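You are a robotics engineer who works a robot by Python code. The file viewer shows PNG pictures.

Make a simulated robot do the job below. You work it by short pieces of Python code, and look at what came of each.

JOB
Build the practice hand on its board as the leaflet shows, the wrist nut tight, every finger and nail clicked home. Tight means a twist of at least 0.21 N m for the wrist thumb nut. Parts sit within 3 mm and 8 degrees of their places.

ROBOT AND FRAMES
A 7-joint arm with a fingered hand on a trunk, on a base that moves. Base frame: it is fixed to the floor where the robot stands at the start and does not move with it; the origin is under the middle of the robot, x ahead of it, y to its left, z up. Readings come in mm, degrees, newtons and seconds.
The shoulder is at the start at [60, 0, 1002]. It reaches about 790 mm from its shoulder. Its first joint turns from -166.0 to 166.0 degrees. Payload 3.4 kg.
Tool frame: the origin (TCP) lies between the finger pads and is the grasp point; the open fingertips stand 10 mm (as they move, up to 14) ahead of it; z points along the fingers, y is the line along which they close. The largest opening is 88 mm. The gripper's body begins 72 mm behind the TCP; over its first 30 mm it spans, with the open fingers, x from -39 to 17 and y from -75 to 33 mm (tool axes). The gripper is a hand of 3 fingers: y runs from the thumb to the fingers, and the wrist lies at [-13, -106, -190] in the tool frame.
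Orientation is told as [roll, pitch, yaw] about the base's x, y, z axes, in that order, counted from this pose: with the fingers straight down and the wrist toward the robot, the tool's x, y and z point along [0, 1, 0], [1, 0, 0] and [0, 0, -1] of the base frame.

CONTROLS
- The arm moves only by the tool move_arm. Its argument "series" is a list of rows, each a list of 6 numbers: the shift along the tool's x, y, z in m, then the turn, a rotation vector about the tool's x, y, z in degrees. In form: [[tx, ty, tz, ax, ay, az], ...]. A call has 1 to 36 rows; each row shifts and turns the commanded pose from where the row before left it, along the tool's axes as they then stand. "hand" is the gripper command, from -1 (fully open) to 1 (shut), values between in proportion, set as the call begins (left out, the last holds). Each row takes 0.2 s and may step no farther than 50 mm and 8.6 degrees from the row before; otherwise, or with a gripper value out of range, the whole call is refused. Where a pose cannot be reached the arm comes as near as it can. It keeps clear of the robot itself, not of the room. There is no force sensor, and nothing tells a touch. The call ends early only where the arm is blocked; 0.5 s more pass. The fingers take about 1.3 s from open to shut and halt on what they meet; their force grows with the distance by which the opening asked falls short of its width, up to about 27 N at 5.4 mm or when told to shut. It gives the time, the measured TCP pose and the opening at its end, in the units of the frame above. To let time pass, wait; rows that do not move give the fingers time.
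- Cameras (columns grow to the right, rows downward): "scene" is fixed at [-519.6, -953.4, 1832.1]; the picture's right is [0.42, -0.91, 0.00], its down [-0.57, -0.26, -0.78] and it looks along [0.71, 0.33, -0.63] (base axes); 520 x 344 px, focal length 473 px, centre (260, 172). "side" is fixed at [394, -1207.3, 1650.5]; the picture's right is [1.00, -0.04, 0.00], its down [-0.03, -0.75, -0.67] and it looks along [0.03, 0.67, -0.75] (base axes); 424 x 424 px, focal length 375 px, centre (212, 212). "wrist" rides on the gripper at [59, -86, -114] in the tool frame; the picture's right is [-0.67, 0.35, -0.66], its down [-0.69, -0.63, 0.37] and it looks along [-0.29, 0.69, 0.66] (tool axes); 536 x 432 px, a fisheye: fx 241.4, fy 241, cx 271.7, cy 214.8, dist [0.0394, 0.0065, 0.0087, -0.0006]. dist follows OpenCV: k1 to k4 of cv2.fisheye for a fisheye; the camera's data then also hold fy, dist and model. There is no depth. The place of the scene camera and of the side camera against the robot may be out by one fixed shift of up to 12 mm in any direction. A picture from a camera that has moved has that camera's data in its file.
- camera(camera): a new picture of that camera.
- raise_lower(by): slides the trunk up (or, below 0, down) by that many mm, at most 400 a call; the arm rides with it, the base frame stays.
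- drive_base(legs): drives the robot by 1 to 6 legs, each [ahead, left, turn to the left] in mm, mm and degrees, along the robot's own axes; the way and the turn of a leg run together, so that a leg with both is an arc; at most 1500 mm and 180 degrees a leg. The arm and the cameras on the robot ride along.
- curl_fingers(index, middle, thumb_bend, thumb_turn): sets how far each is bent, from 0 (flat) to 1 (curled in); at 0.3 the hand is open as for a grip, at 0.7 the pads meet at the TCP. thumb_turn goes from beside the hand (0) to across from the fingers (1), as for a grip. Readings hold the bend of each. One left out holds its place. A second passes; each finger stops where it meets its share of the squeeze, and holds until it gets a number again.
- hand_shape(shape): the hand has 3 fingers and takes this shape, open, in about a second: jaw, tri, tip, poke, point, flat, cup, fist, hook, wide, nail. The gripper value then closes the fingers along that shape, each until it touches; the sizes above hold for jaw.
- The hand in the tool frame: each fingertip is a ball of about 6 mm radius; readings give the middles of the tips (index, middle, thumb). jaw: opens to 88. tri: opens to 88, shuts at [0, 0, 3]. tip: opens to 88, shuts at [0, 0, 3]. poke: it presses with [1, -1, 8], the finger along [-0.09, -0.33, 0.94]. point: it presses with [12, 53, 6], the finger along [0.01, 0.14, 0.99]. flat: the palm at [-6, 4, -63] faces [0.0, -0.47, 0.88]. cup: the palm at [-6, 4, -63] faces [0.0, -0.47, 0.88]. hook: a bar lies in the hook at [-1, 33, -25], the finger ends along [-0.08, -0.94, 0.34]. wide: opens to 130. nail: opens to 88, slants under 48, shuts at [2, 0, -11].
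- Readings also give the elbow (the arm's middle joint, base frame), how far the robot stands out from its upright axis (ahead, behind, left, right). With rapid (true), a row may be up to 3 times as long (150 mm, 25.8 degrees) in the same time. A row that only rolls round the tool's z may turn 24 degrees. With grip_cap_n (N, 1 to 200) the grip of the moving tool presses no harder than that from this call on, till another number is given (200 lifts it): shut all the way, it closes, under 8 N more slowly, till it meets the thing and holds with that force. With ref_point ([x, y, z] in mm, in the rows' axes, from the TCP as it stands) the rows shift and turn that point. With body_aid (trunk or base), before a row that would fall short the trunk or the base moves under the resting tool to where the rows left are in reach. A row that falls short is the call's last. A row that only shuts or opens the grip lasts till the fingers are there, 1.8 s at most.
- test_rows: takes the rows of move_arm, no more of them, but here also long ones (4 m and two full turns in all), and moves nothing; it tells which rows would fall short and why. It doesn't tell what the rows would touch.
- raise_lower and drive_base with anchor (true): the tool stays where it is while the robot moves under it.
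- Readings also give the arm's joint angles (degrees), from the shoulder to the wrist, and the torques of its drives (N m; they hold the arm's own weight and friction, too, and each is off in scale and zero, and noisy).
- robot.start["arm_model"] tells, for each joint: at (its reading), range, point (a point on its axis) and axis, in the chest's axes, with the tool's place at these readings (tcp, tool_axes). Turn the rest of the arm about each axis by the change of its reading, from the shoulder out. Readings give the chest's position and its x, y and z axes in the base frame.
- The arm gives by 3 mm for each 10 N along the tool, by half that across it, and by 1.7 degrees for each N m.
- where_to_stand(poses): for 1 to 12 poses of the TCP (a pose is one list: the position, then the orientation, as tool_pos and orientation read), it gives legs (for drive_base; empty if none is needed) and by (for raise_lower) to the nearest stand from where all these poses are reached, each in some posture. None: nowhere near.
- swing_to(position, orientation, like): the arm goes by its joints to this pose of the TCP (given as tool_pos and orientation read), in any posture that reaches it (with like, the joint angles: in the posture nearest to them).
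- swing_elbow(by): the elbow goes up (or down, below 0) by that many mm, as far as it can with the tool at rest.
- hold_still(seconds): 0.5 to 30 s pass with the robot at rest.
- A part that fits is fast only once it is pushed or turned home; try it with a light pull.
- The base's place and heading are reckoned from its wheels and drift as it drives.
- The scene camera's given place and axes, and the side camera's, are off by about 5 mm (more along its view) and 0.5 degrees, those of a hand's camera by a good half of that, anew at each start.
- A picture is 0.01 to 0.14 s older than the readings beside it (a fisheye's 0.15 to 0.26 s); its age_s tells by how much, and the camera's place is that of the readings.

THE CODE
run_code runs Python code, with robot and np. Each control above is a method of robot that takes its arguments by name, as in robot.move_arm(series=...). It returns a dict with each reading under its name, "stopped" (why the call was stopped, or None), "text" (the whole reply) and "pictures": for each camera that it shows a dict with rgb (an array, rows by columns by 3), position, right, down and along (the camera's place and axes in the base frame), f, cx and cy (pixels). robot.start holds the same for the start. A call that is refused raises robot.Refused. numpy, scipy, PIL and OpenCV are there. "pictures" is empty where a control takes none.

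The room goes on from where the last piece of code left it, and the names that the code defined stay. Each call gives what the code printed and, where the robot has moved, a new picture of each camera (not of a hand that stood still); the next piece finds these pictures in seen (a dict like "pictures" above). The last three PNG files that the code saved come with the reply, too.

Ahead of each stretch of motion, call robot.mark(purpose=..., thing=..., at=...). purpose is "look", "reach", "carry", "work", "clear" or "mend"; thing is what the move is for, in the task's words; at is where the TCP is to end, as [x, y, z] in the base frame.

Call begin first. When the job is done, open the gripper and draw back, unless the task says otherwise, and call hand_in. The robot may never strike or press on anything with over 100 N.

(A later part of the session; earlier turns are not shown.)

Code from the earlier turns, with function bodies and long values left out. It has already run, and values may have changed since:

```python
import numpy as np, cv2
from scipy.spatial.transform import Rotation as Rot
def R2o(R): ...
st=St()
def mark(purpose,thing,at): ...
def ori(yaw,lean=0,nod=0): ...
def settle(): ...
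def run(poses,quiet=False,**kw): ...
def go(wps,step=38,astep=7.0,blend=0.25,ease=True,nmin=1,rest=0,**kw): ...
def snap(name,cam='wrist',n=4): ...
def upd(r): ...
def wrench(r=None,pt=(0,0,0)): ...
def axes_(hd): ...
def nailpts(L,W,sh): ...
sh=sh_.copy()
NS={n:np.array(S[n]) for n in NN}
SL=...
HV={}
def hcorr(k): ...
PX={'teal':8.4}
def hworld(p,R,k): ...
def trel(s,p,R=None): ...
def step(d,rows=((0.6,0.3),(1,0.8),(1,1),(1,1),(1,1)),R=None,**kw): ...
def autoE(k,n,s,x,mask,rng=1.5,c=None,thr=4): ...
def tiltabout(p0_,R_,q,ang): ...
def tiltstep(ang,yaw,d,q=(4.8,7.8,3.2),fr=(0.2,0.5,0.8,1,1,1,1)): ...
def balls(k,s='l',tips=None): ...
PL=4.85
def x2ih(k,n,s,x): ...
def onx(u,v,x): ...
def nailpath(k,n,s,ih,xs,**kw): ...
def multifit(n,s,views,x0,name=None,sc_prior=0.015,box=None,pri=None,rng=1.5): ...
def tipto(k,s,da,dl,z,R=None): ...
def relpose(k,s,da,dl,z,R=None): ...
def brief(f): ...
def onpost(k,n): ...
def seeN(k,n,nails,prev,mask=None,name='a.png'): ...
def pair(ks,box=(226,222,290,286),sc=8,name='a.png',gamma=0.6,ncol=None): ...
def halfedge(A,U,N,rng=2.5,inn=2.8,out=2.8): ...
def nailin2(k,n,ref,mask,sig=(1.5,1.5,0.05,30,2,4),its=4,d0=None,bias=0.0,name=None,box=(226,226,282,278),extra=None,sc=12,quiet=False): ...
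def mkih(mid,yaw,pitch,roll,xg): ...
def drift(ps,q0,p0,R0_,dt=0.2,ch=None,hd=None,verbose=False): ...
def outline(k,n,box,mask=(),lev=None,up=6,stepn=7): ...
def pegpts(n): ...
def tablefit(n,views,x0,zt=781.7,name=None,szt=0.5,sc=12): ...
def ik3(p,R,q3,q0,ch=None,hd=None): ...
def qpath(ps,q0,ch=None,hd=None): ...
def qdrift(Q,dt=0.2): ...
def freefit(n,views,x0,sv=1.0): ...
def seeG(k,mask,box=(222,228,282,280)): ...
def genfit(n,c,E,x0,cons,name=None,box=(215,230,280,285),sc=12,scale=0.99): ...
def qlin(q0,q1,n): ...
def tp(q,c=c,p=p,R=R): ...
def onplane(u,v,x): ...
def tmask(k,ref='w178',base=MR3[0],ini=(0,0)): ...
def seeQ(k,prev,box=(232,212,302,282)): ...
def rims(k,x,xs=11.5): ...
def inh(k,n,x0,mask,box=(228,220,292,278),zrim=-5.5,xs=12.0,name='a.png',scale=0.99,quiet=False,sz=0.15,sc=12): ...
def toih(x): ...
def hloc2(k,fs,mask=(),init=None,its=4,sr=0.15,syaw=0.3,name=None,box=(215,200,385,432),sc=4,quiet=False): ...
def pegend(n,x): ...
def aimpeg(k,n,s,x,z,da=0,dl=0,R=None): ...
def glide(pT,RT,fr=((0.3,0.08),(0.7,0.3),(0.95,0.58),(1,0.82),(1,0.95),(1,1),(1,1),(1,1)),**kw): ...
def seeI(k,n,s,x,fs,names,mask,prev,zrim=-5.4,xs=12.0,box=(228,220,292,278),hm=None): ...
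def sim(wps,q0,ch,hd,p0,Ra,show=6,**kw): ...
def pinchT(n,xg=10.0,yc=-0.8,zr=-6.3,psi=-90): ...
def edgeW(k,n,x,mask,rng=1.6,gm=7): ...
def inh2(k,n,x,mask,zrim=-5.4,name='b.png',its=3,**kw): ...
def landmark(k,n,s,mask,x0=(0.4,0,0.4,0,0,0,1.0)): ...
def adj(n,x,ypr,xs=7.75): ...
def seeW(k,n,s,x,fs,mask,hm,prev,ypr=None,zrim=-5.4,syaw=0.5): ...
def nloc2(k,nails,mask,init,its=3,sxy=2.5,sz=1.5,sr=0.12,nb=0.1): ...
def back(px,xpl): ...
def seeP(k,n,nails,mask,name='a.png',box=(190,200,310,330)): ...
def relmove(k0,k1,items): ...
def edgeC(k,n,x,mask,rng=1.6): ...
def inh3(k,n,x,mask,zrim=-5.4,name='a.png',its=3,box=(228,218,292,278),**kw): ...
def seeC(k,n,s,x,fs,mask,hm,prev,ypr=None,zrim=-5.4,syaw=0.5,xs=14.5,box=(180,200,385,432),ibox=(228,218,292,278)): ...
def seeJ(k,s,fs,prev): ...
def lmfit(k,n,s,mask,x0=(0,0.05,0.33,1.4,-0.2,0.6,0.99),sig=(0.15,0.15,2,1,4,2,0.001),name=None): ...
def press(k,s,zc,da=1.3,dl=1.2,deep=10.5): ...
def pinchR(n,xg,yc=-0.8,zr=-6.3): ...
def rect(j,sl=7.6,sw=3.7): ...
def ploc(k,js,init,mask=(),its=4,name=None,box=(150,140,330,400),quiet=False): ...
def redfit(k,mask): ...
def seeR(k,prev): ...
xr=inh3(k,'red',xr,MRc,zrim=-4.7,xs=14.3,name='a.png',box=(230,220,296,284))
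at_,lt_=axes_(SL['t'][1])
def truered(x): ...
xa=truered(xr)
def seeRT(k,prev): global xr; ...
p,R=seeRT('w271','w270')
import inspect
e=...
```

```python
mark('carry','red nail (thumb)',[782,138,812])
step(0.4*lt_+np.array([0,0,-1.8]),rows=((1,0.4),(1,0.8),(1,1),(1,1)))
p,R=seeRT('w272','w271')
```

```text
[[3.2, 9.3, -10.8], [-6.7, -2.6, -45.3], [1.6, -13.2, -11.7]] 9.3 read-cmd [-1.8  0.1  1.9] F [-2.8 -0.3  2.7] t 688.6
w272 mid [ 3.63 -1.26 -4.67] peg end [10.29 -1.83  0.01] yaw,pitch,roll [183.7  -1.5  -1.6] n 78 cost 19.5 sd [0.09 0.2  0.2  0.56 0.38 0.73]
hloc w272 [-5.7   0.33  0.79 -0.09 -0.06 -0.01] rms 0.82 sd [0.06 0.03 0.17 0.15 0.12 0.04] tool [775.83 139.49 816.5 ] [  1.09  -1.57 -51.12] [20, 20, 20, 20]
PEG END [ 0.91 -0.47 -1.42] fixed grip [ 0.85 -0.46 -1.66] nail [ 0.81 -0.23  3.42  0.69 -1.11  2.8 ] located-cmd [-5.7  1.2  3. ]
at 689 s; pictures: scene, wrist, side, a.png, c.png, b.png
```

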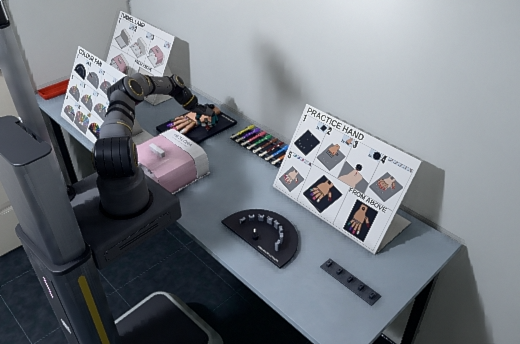

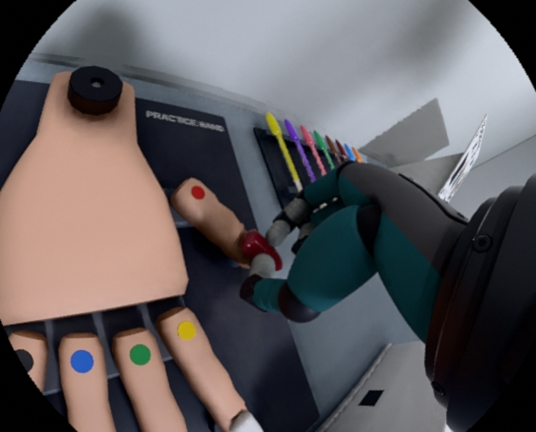

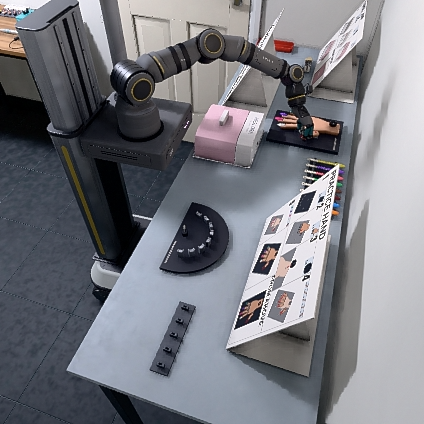

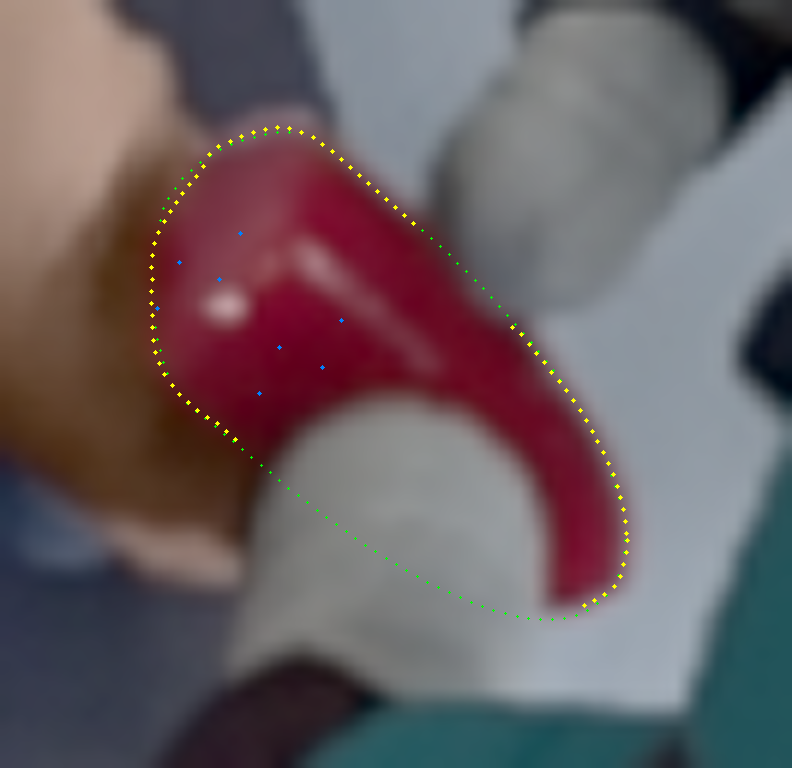

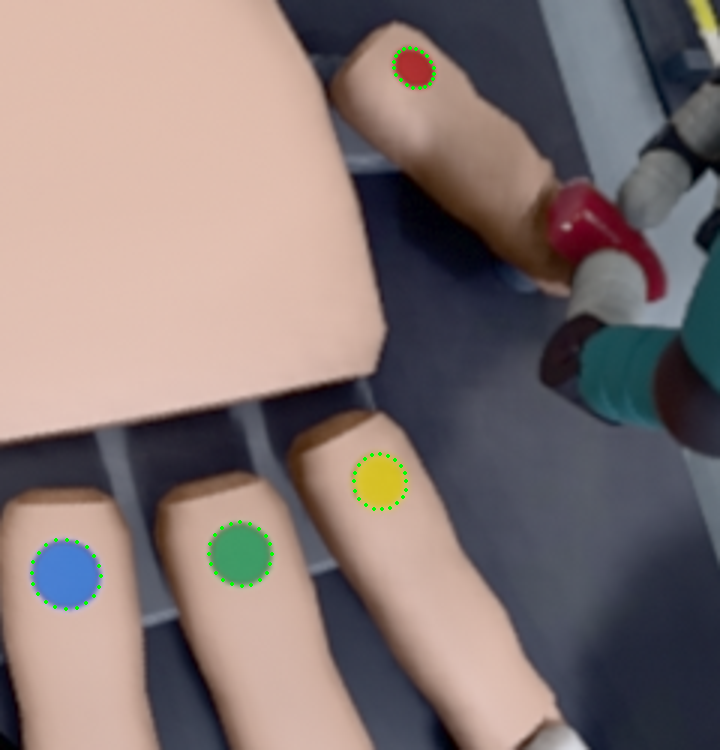

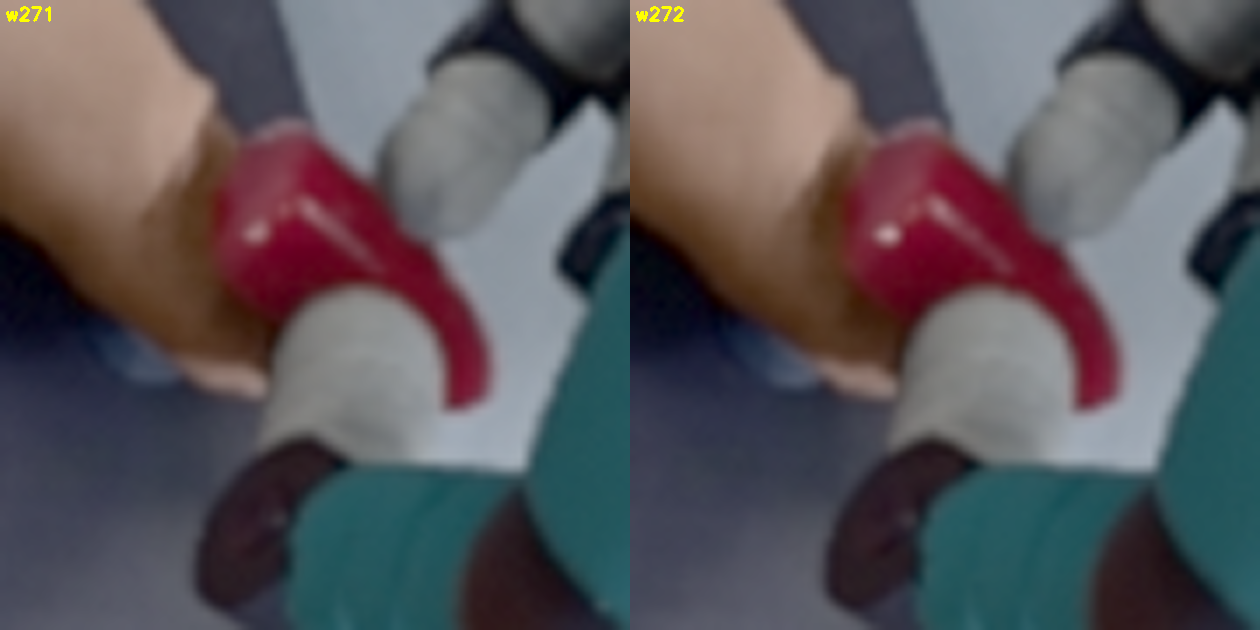

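```python
step(-0.9*at_+0.5*lt_+np.array([0,0,0.3]),rows=((0.6,1),(1,1),(1,1),(1,1)))
p,R=seeRT('w273','w272')
```

```text
[[3.4, 8.8, -11.0], [-6.7, -2.6, -45.3], [1.6, -13.2, -11.7]] 9.2 read-cmd [-2.   1.3 -0.2] F [ 0.9  0.5 -2.2] t 689.5
w273 mid [ 3.56 -1.13 -4.68] peg end [10.27 -1.93 -0.13] yaw,pitch,roll [184.3  -2.5  -3.5] n 76 cost 16.4 sd [0.08 0.22 0.2  0.62 0.39 0.69]
hloc w273 [-4.53  0.09  0.49 -0.17 -0.14 -0.03] rms 0.87 sd [0.07 0.04 0.19 0.18 0.14 0.05] tool [775.09 139.84 813.84] [  0.99  -1.58 -51.18] [20, 20, 20, 20]
PEG END [ 0.57  0.38 -3.96] fixed grip [ 0.52  0.29 -4.34] nail [ 0.4   0.46  0.89  1.19 -2.01  0.95] located-cmd [-5.5  1.8  0.1]
at 690 s; pictures: scene, wrist, side, a.png, c.png, b.png
```

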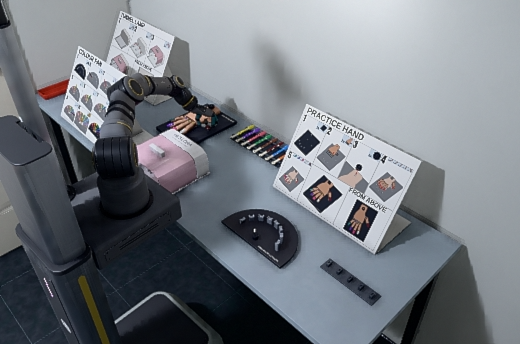

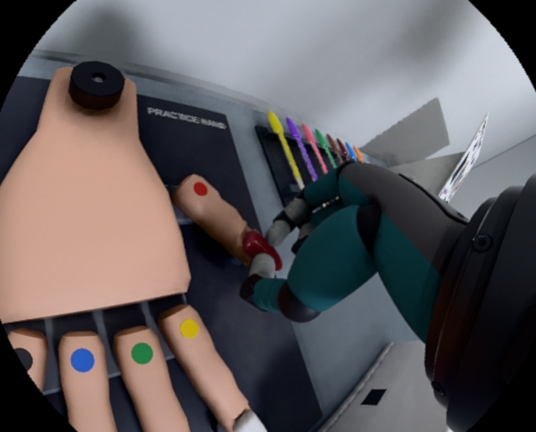

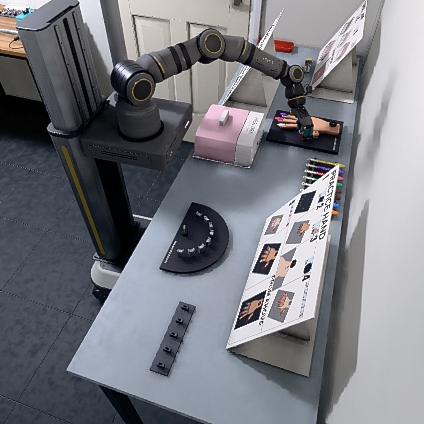

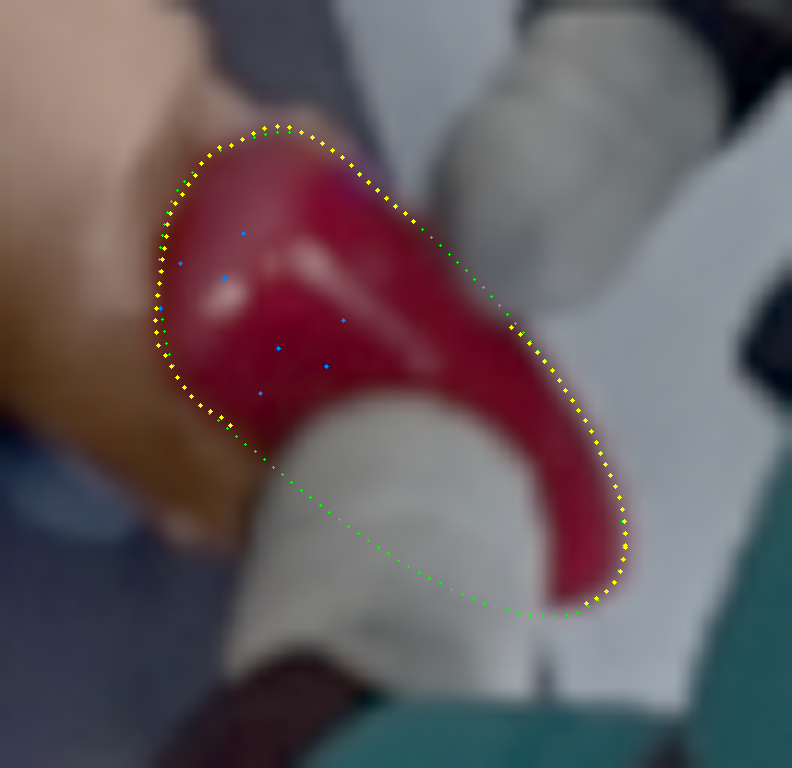

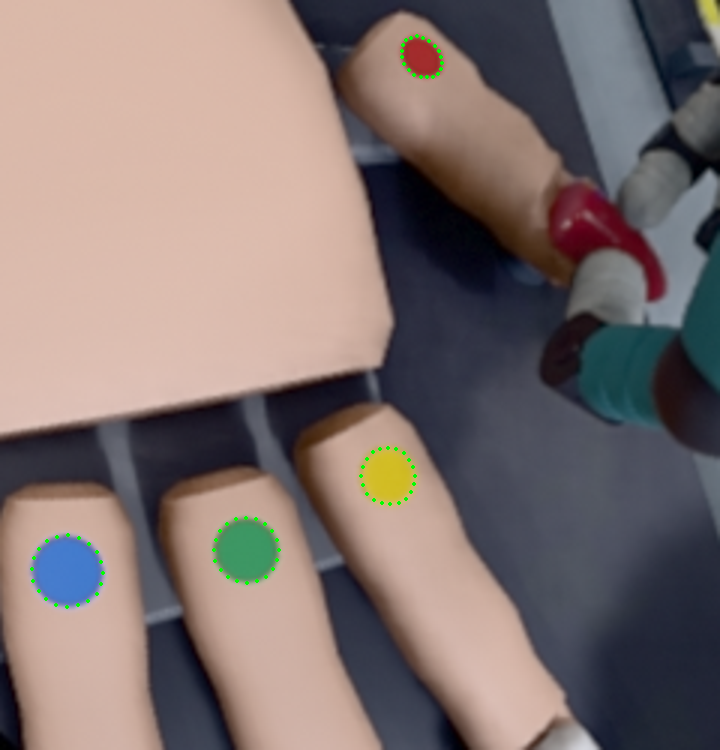

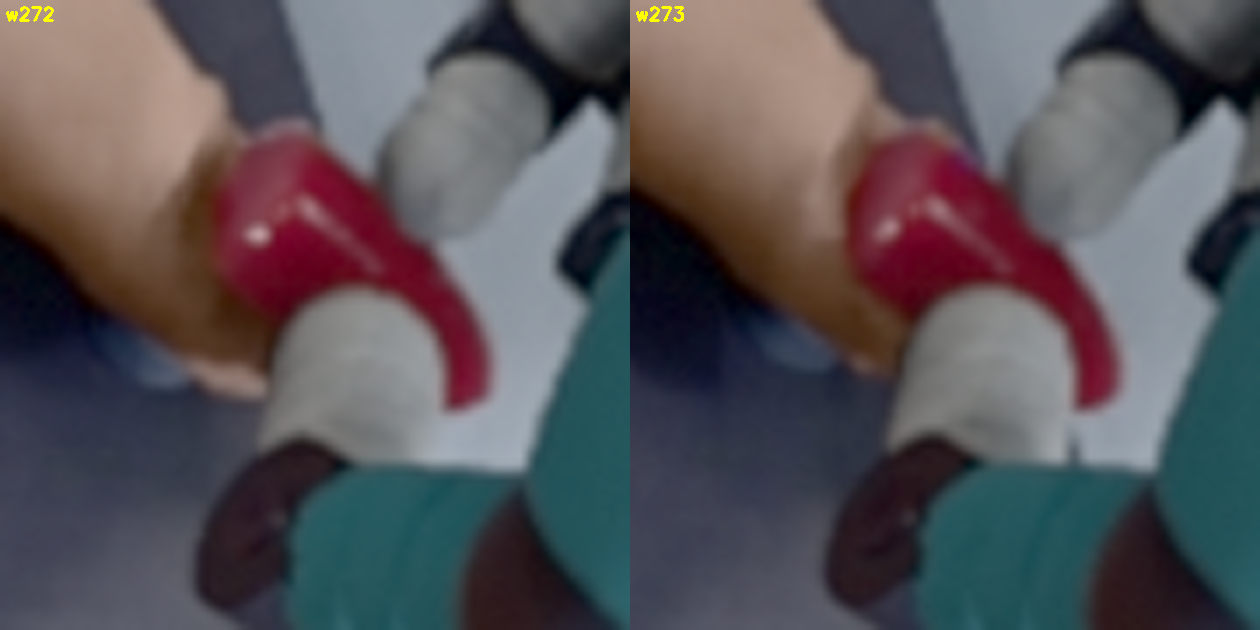

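```python
step(np.array([0,0,-2.5]),rows=((1,0.5),(1,1),(1,1),(1,1)))
p,R=seeRT('w274','w273')
```

```text
[[3.4, 8.8, -11.0], [-6.7, -2.6, -45.3], [1.6, -13.2, -11.7]] 9.3 read-cmd [-1.7 -0.   0.8] F [1.4 2.6 1.5] t 690.4
w274 mid [ 3.55 -1.01 -4.67] peg end [10.33 -1.66 -0.21] yaw,pitch,roll [183.8  -3.3  -2.4] n 70 cost 19.5 sd [0.08 0.21 0.2  0.58 0.4  0.77]
hloc w274 [-4.12 -0.21  1.03 -0.16 -0.15 -0.01] rms 0.9 sd [0.07 0.04 0.19 0.18 0.14 0.05] tool [775.11 139.74 813.39] [  1.13  -1.57 -51.06] [20, 20, 20, 20]
PEG END [ 0.57  0.05 -4.3 ] fixed grip [ 0.47  0.21 -4.77] nail [ 0.32  0.22  0.54  0.85 -2.94  2.07] located-cmd [-5.4  1.7  2.1]
at 690 s; pictures: scene, wrist, side, a.png, c.png, b.png
```

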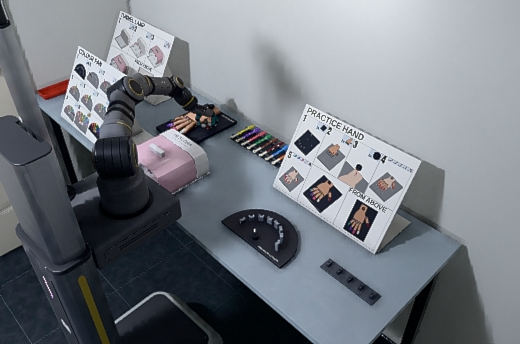

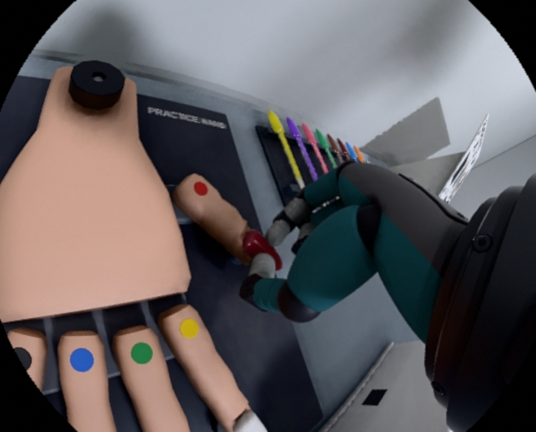

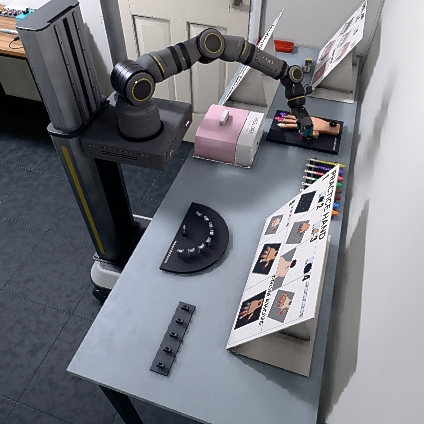

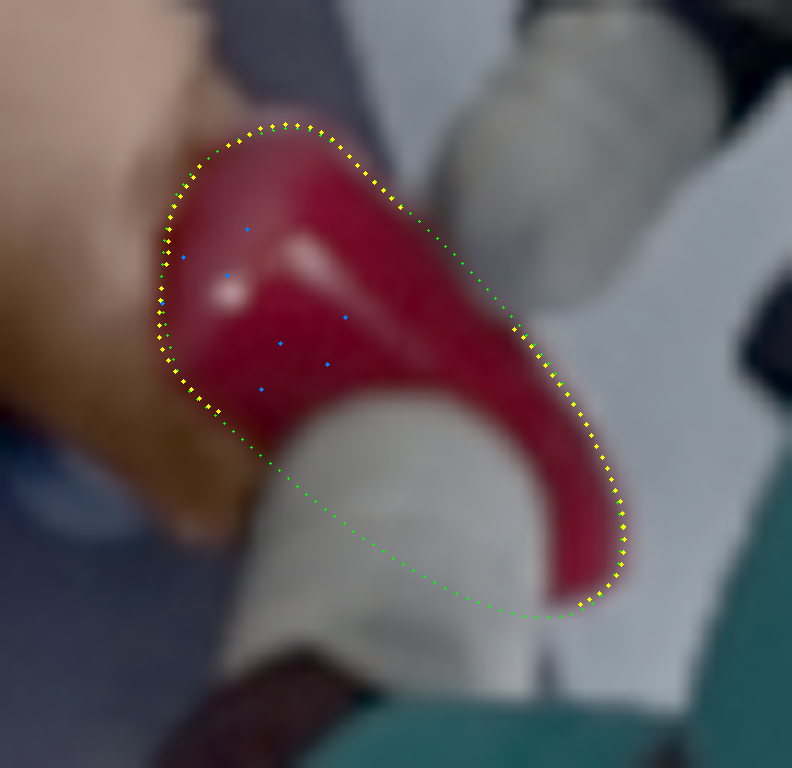

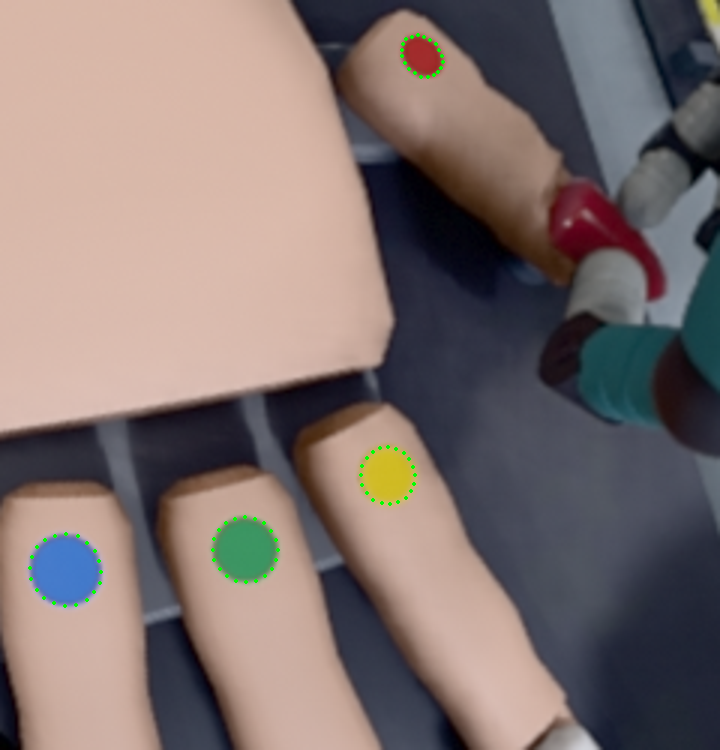

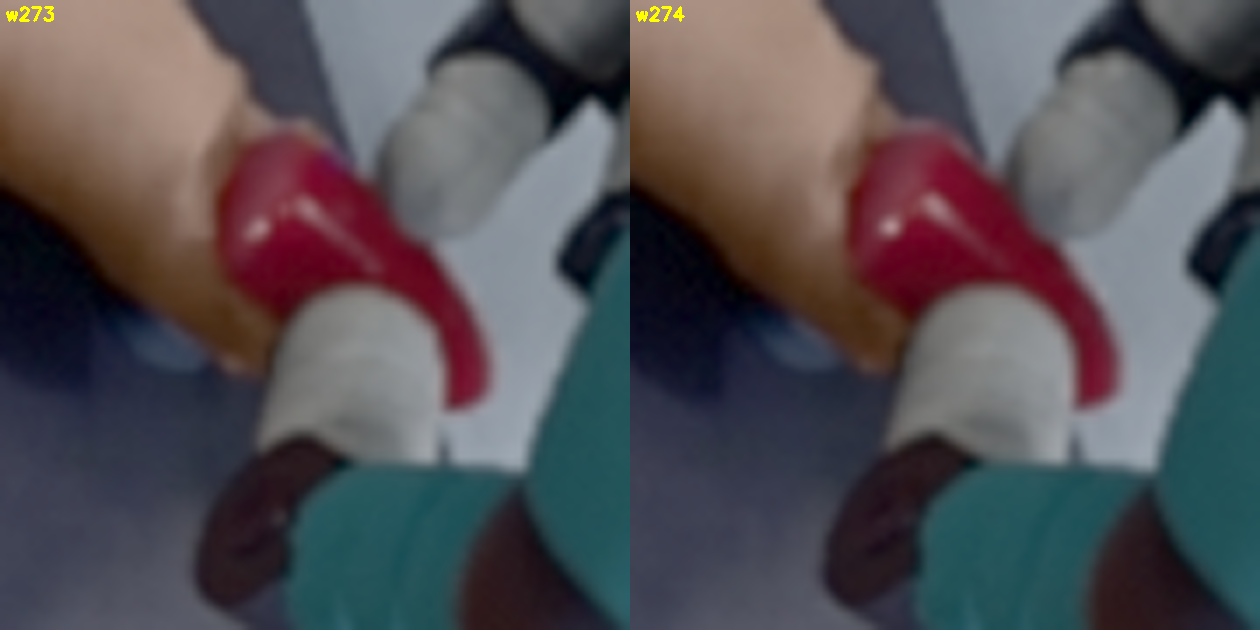

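```python
print(relpose('w274','t',-6.5,-2.2,30,R=ori(-49.4)))
print(st.cp,R2o(st.cR))
print(trel('t',p))
```

```text
(array([783.71, 138.91, 845.95]), array([[ 0.76,  0.65, -0.  ],
       [ 0.65, -0.76,  0.  ],
       [-0.  , -0.  , -1.  ]]))
[780.55 138.06 811.28] [  1.01  -1.44 -51.45]
[-9.45 -0.8  -4.68]
at 690 s; pictures: none, as the robot has not moved
```

```python
mark('clear','red nail (thumb)',[783,139,846])
pa=st.cp.copy(); Ra=st.cR.copy()
run([(pa+[0,0,z],Ra) for z in (0.5,1.0,1.6,2.2)],quiet=True,hand=1-2*19/88)
pT,RT=relpose('w274','t',-6.5,-2.2,31,R=ori(-49.4))
P0=st.cp.copy()
glide(pT,RT,fr=((0,0.12),(0.0,0.35),(0.3,0.65),(0.8,0.9),(1,1),(1,1)))
snap('w275'); print(st.r['fingertips'],st.r['width'],'F',wrench()[0].round(1))
p,R=hloc2('w275',['dt','di','dm','dr'],init=HV['w274'],syaw=0.5,name='c.png',box=(60,170,300,420),sc=3)
print(trel('t',p),R2o(R))
pair(['w274','w275'],box=(180,190,300,310),sc=5,name='b.png',gamma=0.6)
```

```text
[[1.9, 16.2, -11.2], [-7.5, -3.7, -39.8], [2.1, -16.4, -11.4]] 20.2 F [ 0.4  0.8 -0.5]
hloc w275 [-5.   -0.03 -0.36 -0.03 -0.    0.05] rms 0.49 sd [0.09 0.08 0.18 0.14 0.13 0.05] tool [778.04 138.68 848.5 ] [ -0.17   0.29 -49.69] [20, 20, 20, 20]
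[-7.92 -3.51 30.44] [ -0.17   0.29 -49.69]
at 694 s; pictures: scene, wrist, side, c.png, b.png
```

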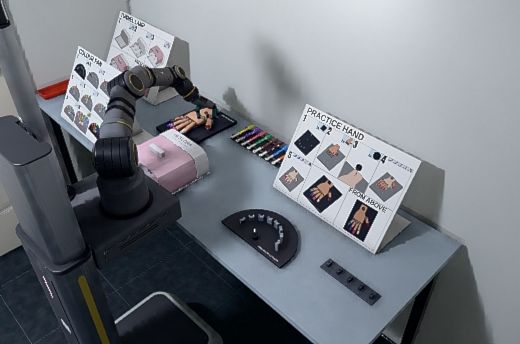

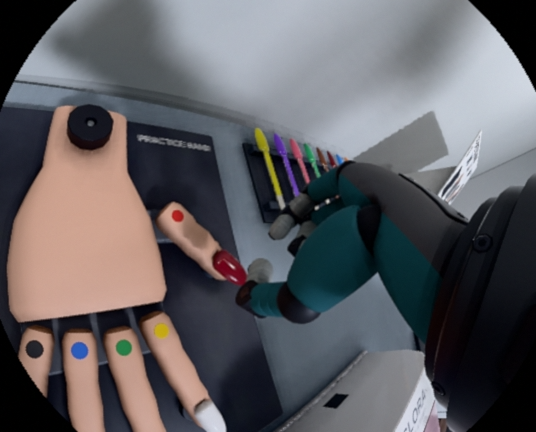

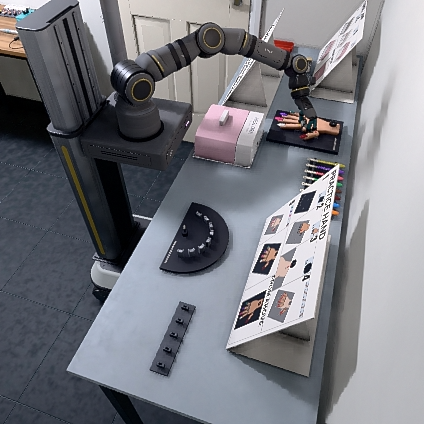

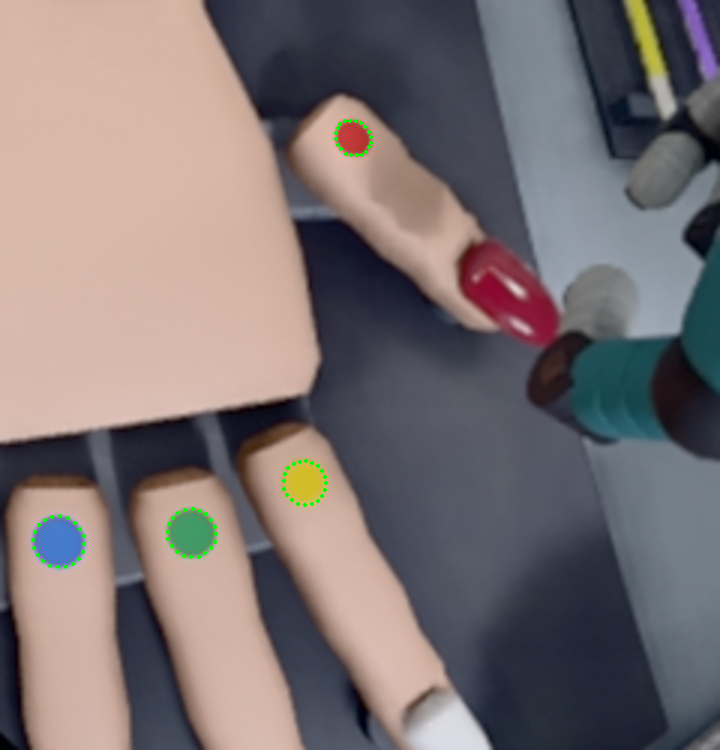

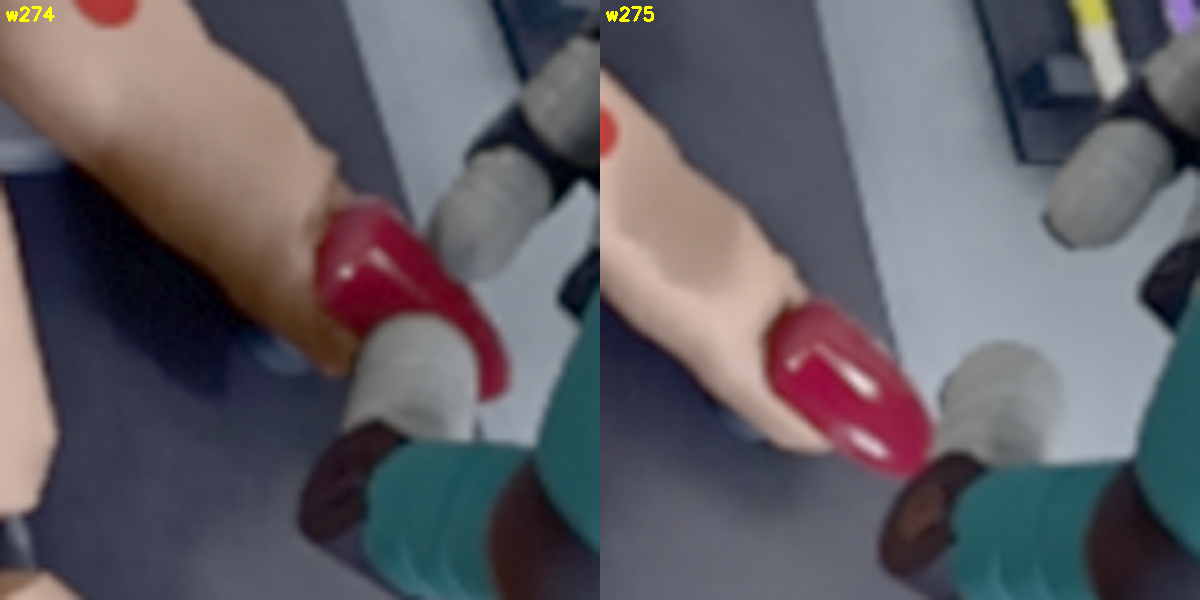

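```python
print(PX,PL)
for k in ('NS','NN','NB','NM','NP','NG'):
    v=globals()[k]; print(k,type(v), (list(v.keys()) if isinstance(v,dict) else np.shape(v)))
```

```text
{'teal': 7.75, 'white': 7.75, 'pink': 7.75, 'red': 7.75, 'purple': 7.75} 4.85
NS <class 'dict'> ['white', 'pink', 'teal', 'red', 'purple']
NN <class 'list'> (5,)
NB <class 'numpy.float64'> ()
NM <class 'tuple'> (3,)
NP <class 'dict'> ['white', 'pink', 'teal', 'red', 'purple']
NG <class 'numpy.ndarray'> (3,)
at 694 s; pictures: none, as the robot has not moved
```

```python
print(NS['red'],np.round(sh,2))
L_,W_=NS['red']
B=nailpts(L_,W_,sh)
# dense surface
from scipy.spatial import ConvexHull
Hh=ConvexHull(B)
def contact(cx,cy,r=6.0):
    # lowest height of ball centre at nail coords (cx,cy): support via dense sampling of hull facets
    P=[]
    for s_ in Hh.simplices:
        a,b,c=B[s_]
        for u in np.linspace(0,1,6):
            for v in np.linspace(0,1-u,6): P.append(a+u*(b-a)+v*(c-a))
    P=np.array(P); d2=(P[:,0]-cx)**2+(P[:,1]-cy)**2; m=d2<r*r
    return (P[m,2]+np.sqrt(r*r-d2[m])).max() if m.any() else -99
tips=np.array([[4.6,-2.5,1.1],[-8.8,2.1,1.5],[-1.1,2.3,-0.2]])
o,hd=SL['t']; a_,l_=axes_(hd)
for tilt in (0,5,8):
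    Rt_=ori(-49.4)@Rot.from_euler('y',-tilt,degrees=True).as_matrix()
    for da in (-6,-5):
        out=[]
        for t_ in tips:
            w=da*a_-2.2*l_+Rt_@t_
            out.append(contact(7.75-w@a_,-(w@l_))-w[2])
        print(tilt,da,np.round(out,2),R2o(Rt_).round(1))
```

```text
[32.08 16.74] [0.32 0.63 1.65 2.11 0.05 4.61 1.01]
0 -6 [12.31 11.54 10.43] [  0.    0.  -49.4]
0 -5 [12.3  11.68 10.45] [  0.    0.  -49.4]
5 -6 [12.71 10.75 10.33] [ -5.    0.  -49.4]
5 -5 [12.69 10.89 10.36] [ -5.    0.  -49.4]
8 -6 [12.94 10.28 10.28] [ -8.    0.  -49.4]
8 -5 [12.92 10.42 10.3 ] [ -8.    0.  -49.4]
at 694 s; pictures: none, as the robot has not moved
```

```python
RP=ori(-49.4)@Rot.from_euler('y',-4,degrees=True).as_matrix()
pT,RT=relpose('w275','t',-6.0,-2.2,18.5,R=RP)
print(pT,R2o(RT))
mark('reach','red nail (thumb)',pT)
upd(robot.hand_shape(shape='jaw'))
glide(pT,RT,fr=((0.2,0.0),(0.5,0.05),(0.8,0.15),(1,0.3),(1,0.5),(1,0.7),(1,0.87),(1,0.97)),hand=0.96,grip_cap_n=27)
run([(pT,RT)]*3,quiet=True,hand=1)
snap('w276'); print(st.r['fingertips'],st.r['width'],'F',wrench()[0].round(1))
p,R=hloc2('w276',['dt','di','dm','dr'],init=HV['w275'],syaw=0.5,name='c.png',box=(60,170,300,420),sc=3)
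print(trel('t',p),R2o(R))
for t_ in st.r['fingertips']: print(trel('t',p+R@np.array(t_)))
Wp=wrench()[0].copy()
pair(['w275','w276'],box=(180,190,320,330),sc=4,name='b.png',gamma=0.6)
```

```text
[784.32 141.15 835.02] [ -3.95  -0.17 -49.5 ]
[[5.6, -2.1, 2.1], [-10.5, -0.3, 3.4], [-2.2, -0.2, 1.4]] 0.3 F [-0.3 -0.2 -0.4]
hloc w276 [-4.94  0.94  0.1  -0.06 -0.1  -0.03] rms 0.7 sd [0.07 0.05 0.16 0.15 0.14 0.05] tool [777.69 142.86 835.55] [ -4.14  -0.25 -49.26] [20, 20, 20, 20]
[-5.47 -0.1  17.49] [ -4.14  -0.25 -49.26]
[-0.04  2.   14.98]
[-16.19   0.15  14.85]
[-7.77  0.08 16.25]
at 699 s; pictures: scene, wrist, side, c.png, b.png
```

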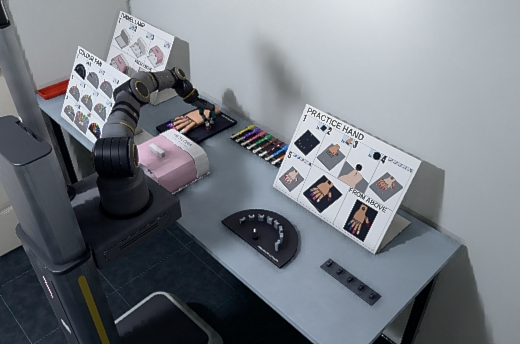

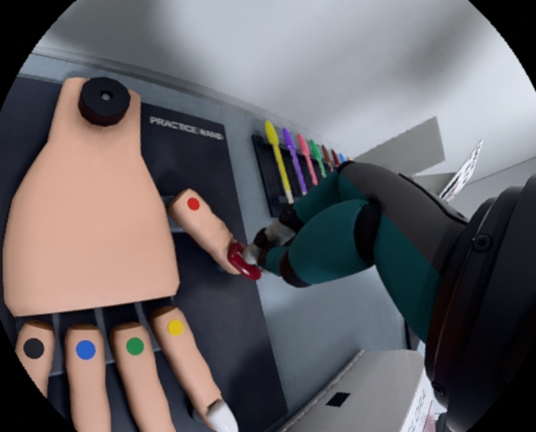

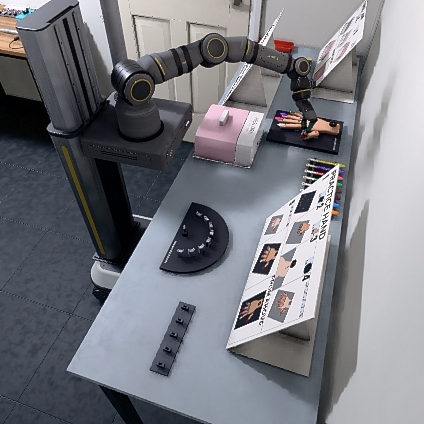

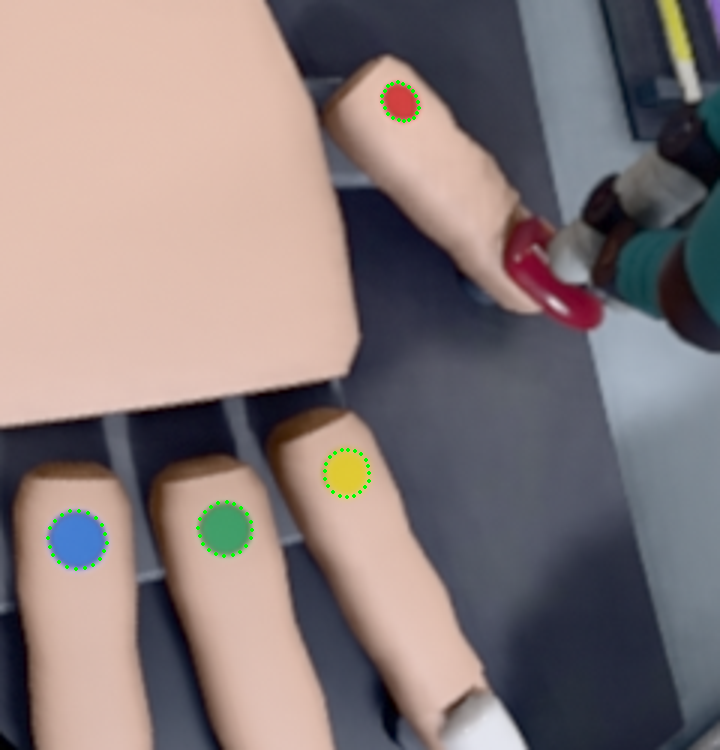

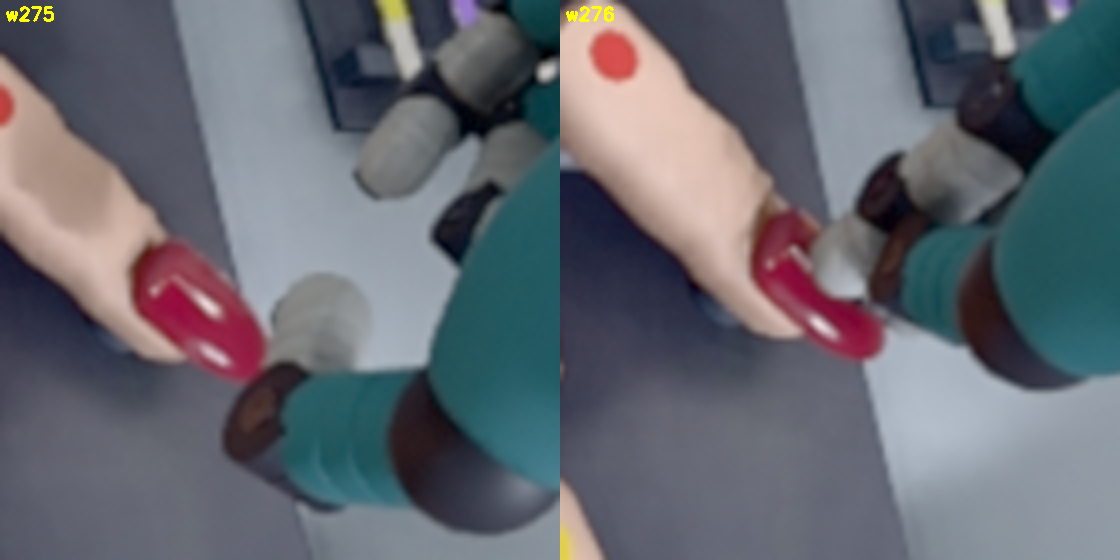

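```python
RP=ori(-49.4)@Rot.from_euler('y',-7.5,degrees=True).as_matrix()
ti=np.array(st.r['fingertips'][0]); o,hd=SL['t']
ptool=o-1.2*a_+0.0*l_+[0,0,12.8]-RP@ti
pA,RA=hworld(ptool,RP,'w276')
print(pA,R2o(RA),trel('t',ptool))
mark('work','red nail (thumb)',pA-[0,0,2])
P0=st.cp.copy(); R0=st.cR.copy(); dR=Rot.from_matrix(RA@R0.T).as_rotvec()
run([(P0+(pA-P0)*[0.6,0.6,0.3],Rot.from_rotvec(dR*0.6).as_matrix()@R0),(P0+(pA-P0)*[1,1,0.7],RA),(pA,RA)]+[(pA-np.array([0,0,12.0])*f,RA) for f in (0.2,0.45,0.7,0.88,1,1)],quiet=True)
snap('w277'); print(st.r['fingertips'],st.r['width'],'F',(wrench()[0]-Wp).round(1),'read-cmd',(st.p-st.cp).round(1))
p,R=hloc2('w277',['dt','di','dm','dr'],init=HV['w276'],syaw=0.5,name='c.png',box=(60,170,300,420),sc=3)
print(trel('t',p),R2o(R))
for t_ in st.r['fingertips']: print(trel('t',p+R@np.array(t_)))
pair(['w276','w277'],box=(200,210,300,310),sc=6,name='b.png',gamma=0.6)
```

```text
[784.85 138.97 833.14] [ -7.31   0.07 -49.64] [-6.48 -2.1  15.61]
[[4.3, -6.0, 0.3], [-9.5, 2.7, 2.3], [-3.2, 1.5, 0.5]] 0.3 F [ 0.4 -1.6 16.2] read-cmd [-0.4  0.7  9.2]
hloc w277 [-3.54 -0.41  0.28 -0.08 -0.15 -0.09] rms 0.81 sd [0.07 0.04 0.16 0.16 0.15 0.06] tool [779.91 140.43 830.69] [-1.65  1.98  0.21] [20, 20, 20, 20]
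[-5.36 -3.39 12.62] [-1.65  1.98  0.21]
[-1.15  2.62 11.82]
[-15.05  -6.13  11.43]
[-8.59 -4.9  12.5 ]
at 701 s; pictures: scene, wrist, side, c.png, b.png
```

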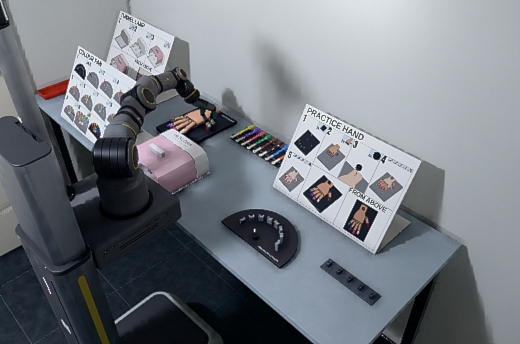

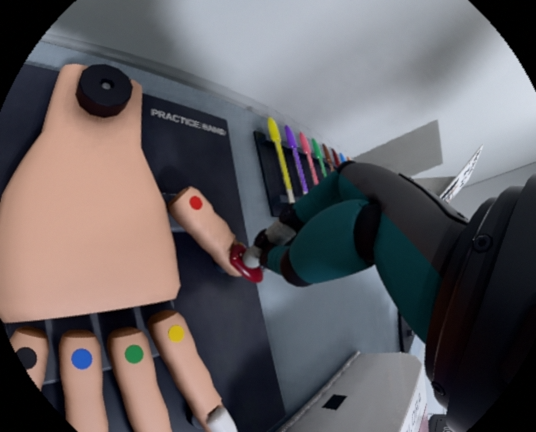

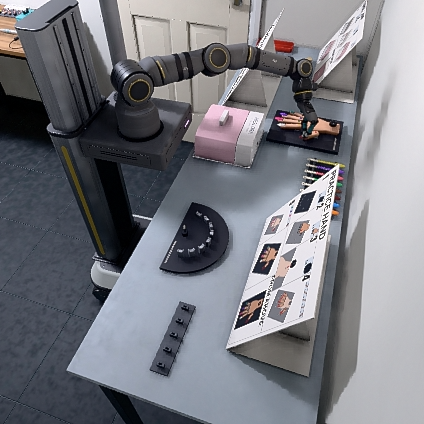

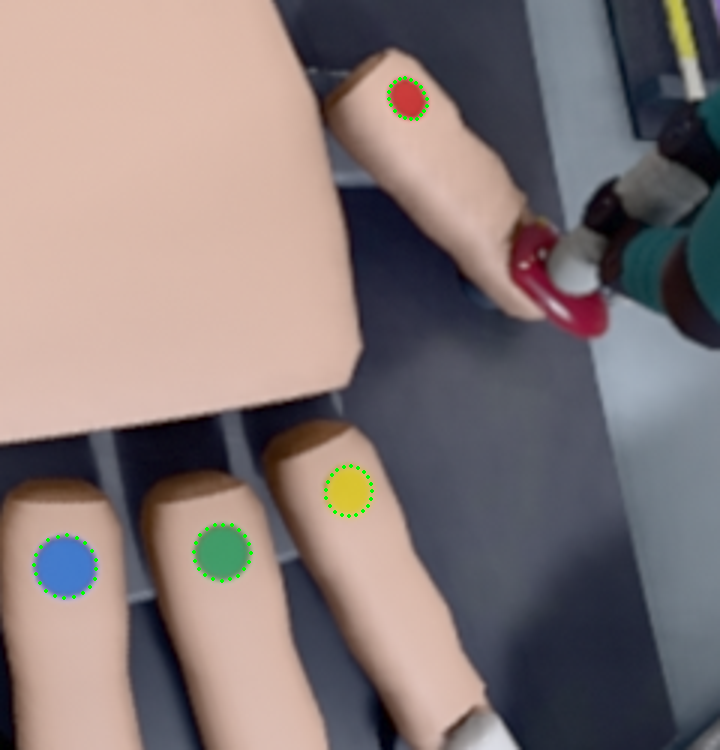

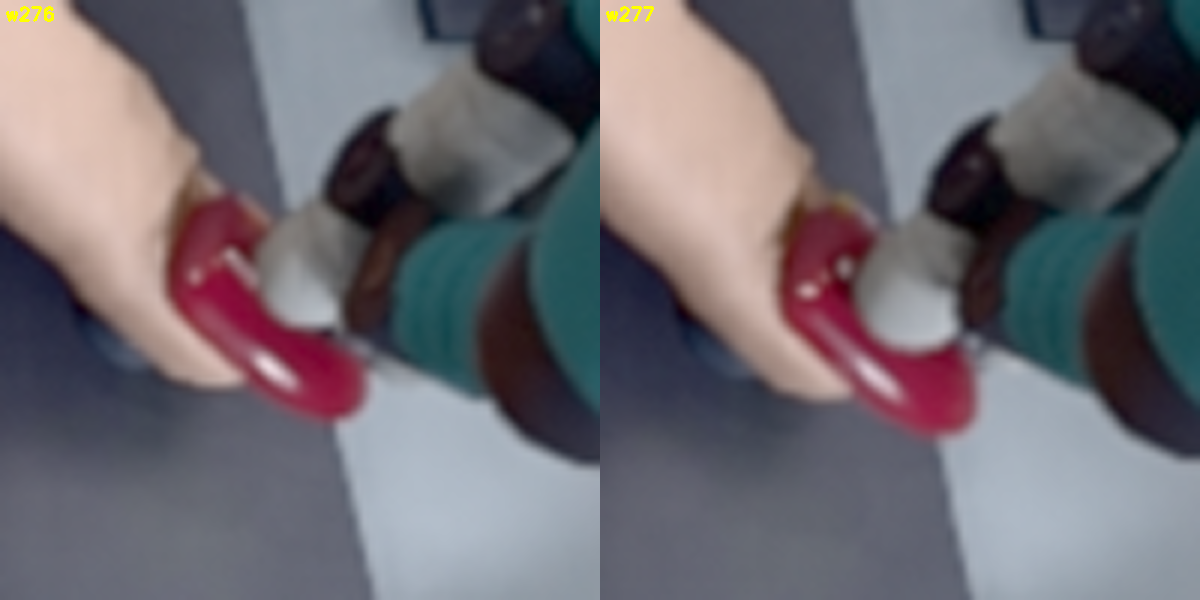

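```python
print(R0)
R0=np.array([[0,1,0],[1,0,0],[0,0,-1.]])
print(ori(-49.4).round(2), R2o(st.cR), R2o(R), st.r['orientation'])
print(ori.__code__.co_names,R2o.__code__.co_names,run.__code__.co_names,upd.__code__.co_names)
print(st.cp,st.p)
```

```text
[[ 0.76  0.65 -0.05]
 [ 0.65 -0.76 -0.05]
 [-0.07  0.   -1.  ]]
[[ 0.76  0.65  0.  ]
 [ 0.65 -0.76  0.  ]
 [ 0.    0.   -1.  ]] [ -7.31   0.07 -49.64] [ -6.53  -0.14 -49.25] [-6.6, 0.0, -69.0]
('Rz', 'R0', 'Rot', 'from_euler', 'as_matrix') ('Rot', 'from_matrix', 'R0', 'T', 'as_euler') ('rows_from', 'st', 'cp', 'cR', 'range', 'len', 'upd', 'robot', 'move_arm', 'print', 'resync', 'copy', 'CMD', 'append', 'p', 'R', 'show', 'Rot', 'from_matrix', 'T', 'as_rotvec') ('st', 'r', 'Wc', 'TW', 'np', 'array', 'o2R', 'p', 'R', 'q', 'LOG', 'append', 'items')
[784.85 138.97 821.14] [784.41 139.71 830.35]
at 701 s; pictures: none, as the robot has not moved
```

```python
step(-1.0*l_+np.array([0,0,-3.2]),rows=((0.6,0.5),(1,1),(1,1),(1,1)))
snap('w278'); print(st.r['fingertips'],st.r['width'],'F',(wrench()[0]-Wp).round(1),'read-cmd',(st.p-st.cp).round(1))
p,R=hloc2('w278',['dt','di','dm','dr'],init=HV['w277'],syaw=0.5,name='c.png',box=(60,170,300,420),sc=3)
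print(trel('t',p),R2o(R))
for t_ in st.r['fingertips']: print(trel('t',p+R@np.array(t_)))
pair(['w277','w278'],box=(200,210,300,310),sc=6,name='b.png',gamma=0.6)
```

```text
[[5.0, -6.6, -0.3], [-9.7, 3.1, 5.1], [-3.2, 1.5, 0.5]] 0.3 F [-1.2 -3.7 20.4] read-cmd [-0.6  1.2 11.8]
hloc w278 [-3.78  0.26 -0.03 -0.07 -0.16 -0.11] rms 0.8 sd [0.07 0.04 0.16 0.15 0.15 0.06] tool [780.85 139.66 829.84] [ -6.52  -0.25 -49.25] [20, 20, 20, 20]
[-5.15 -4.59 11.78] [ -6.52  -0.25 -49.25]
[-0.17  2.02 11.48]
[-15.35  -7.74   7.82]
[-8.38 -6.1  11.65]
at 702 s; pictures: scene, wrist, side, c.png, b.png
```

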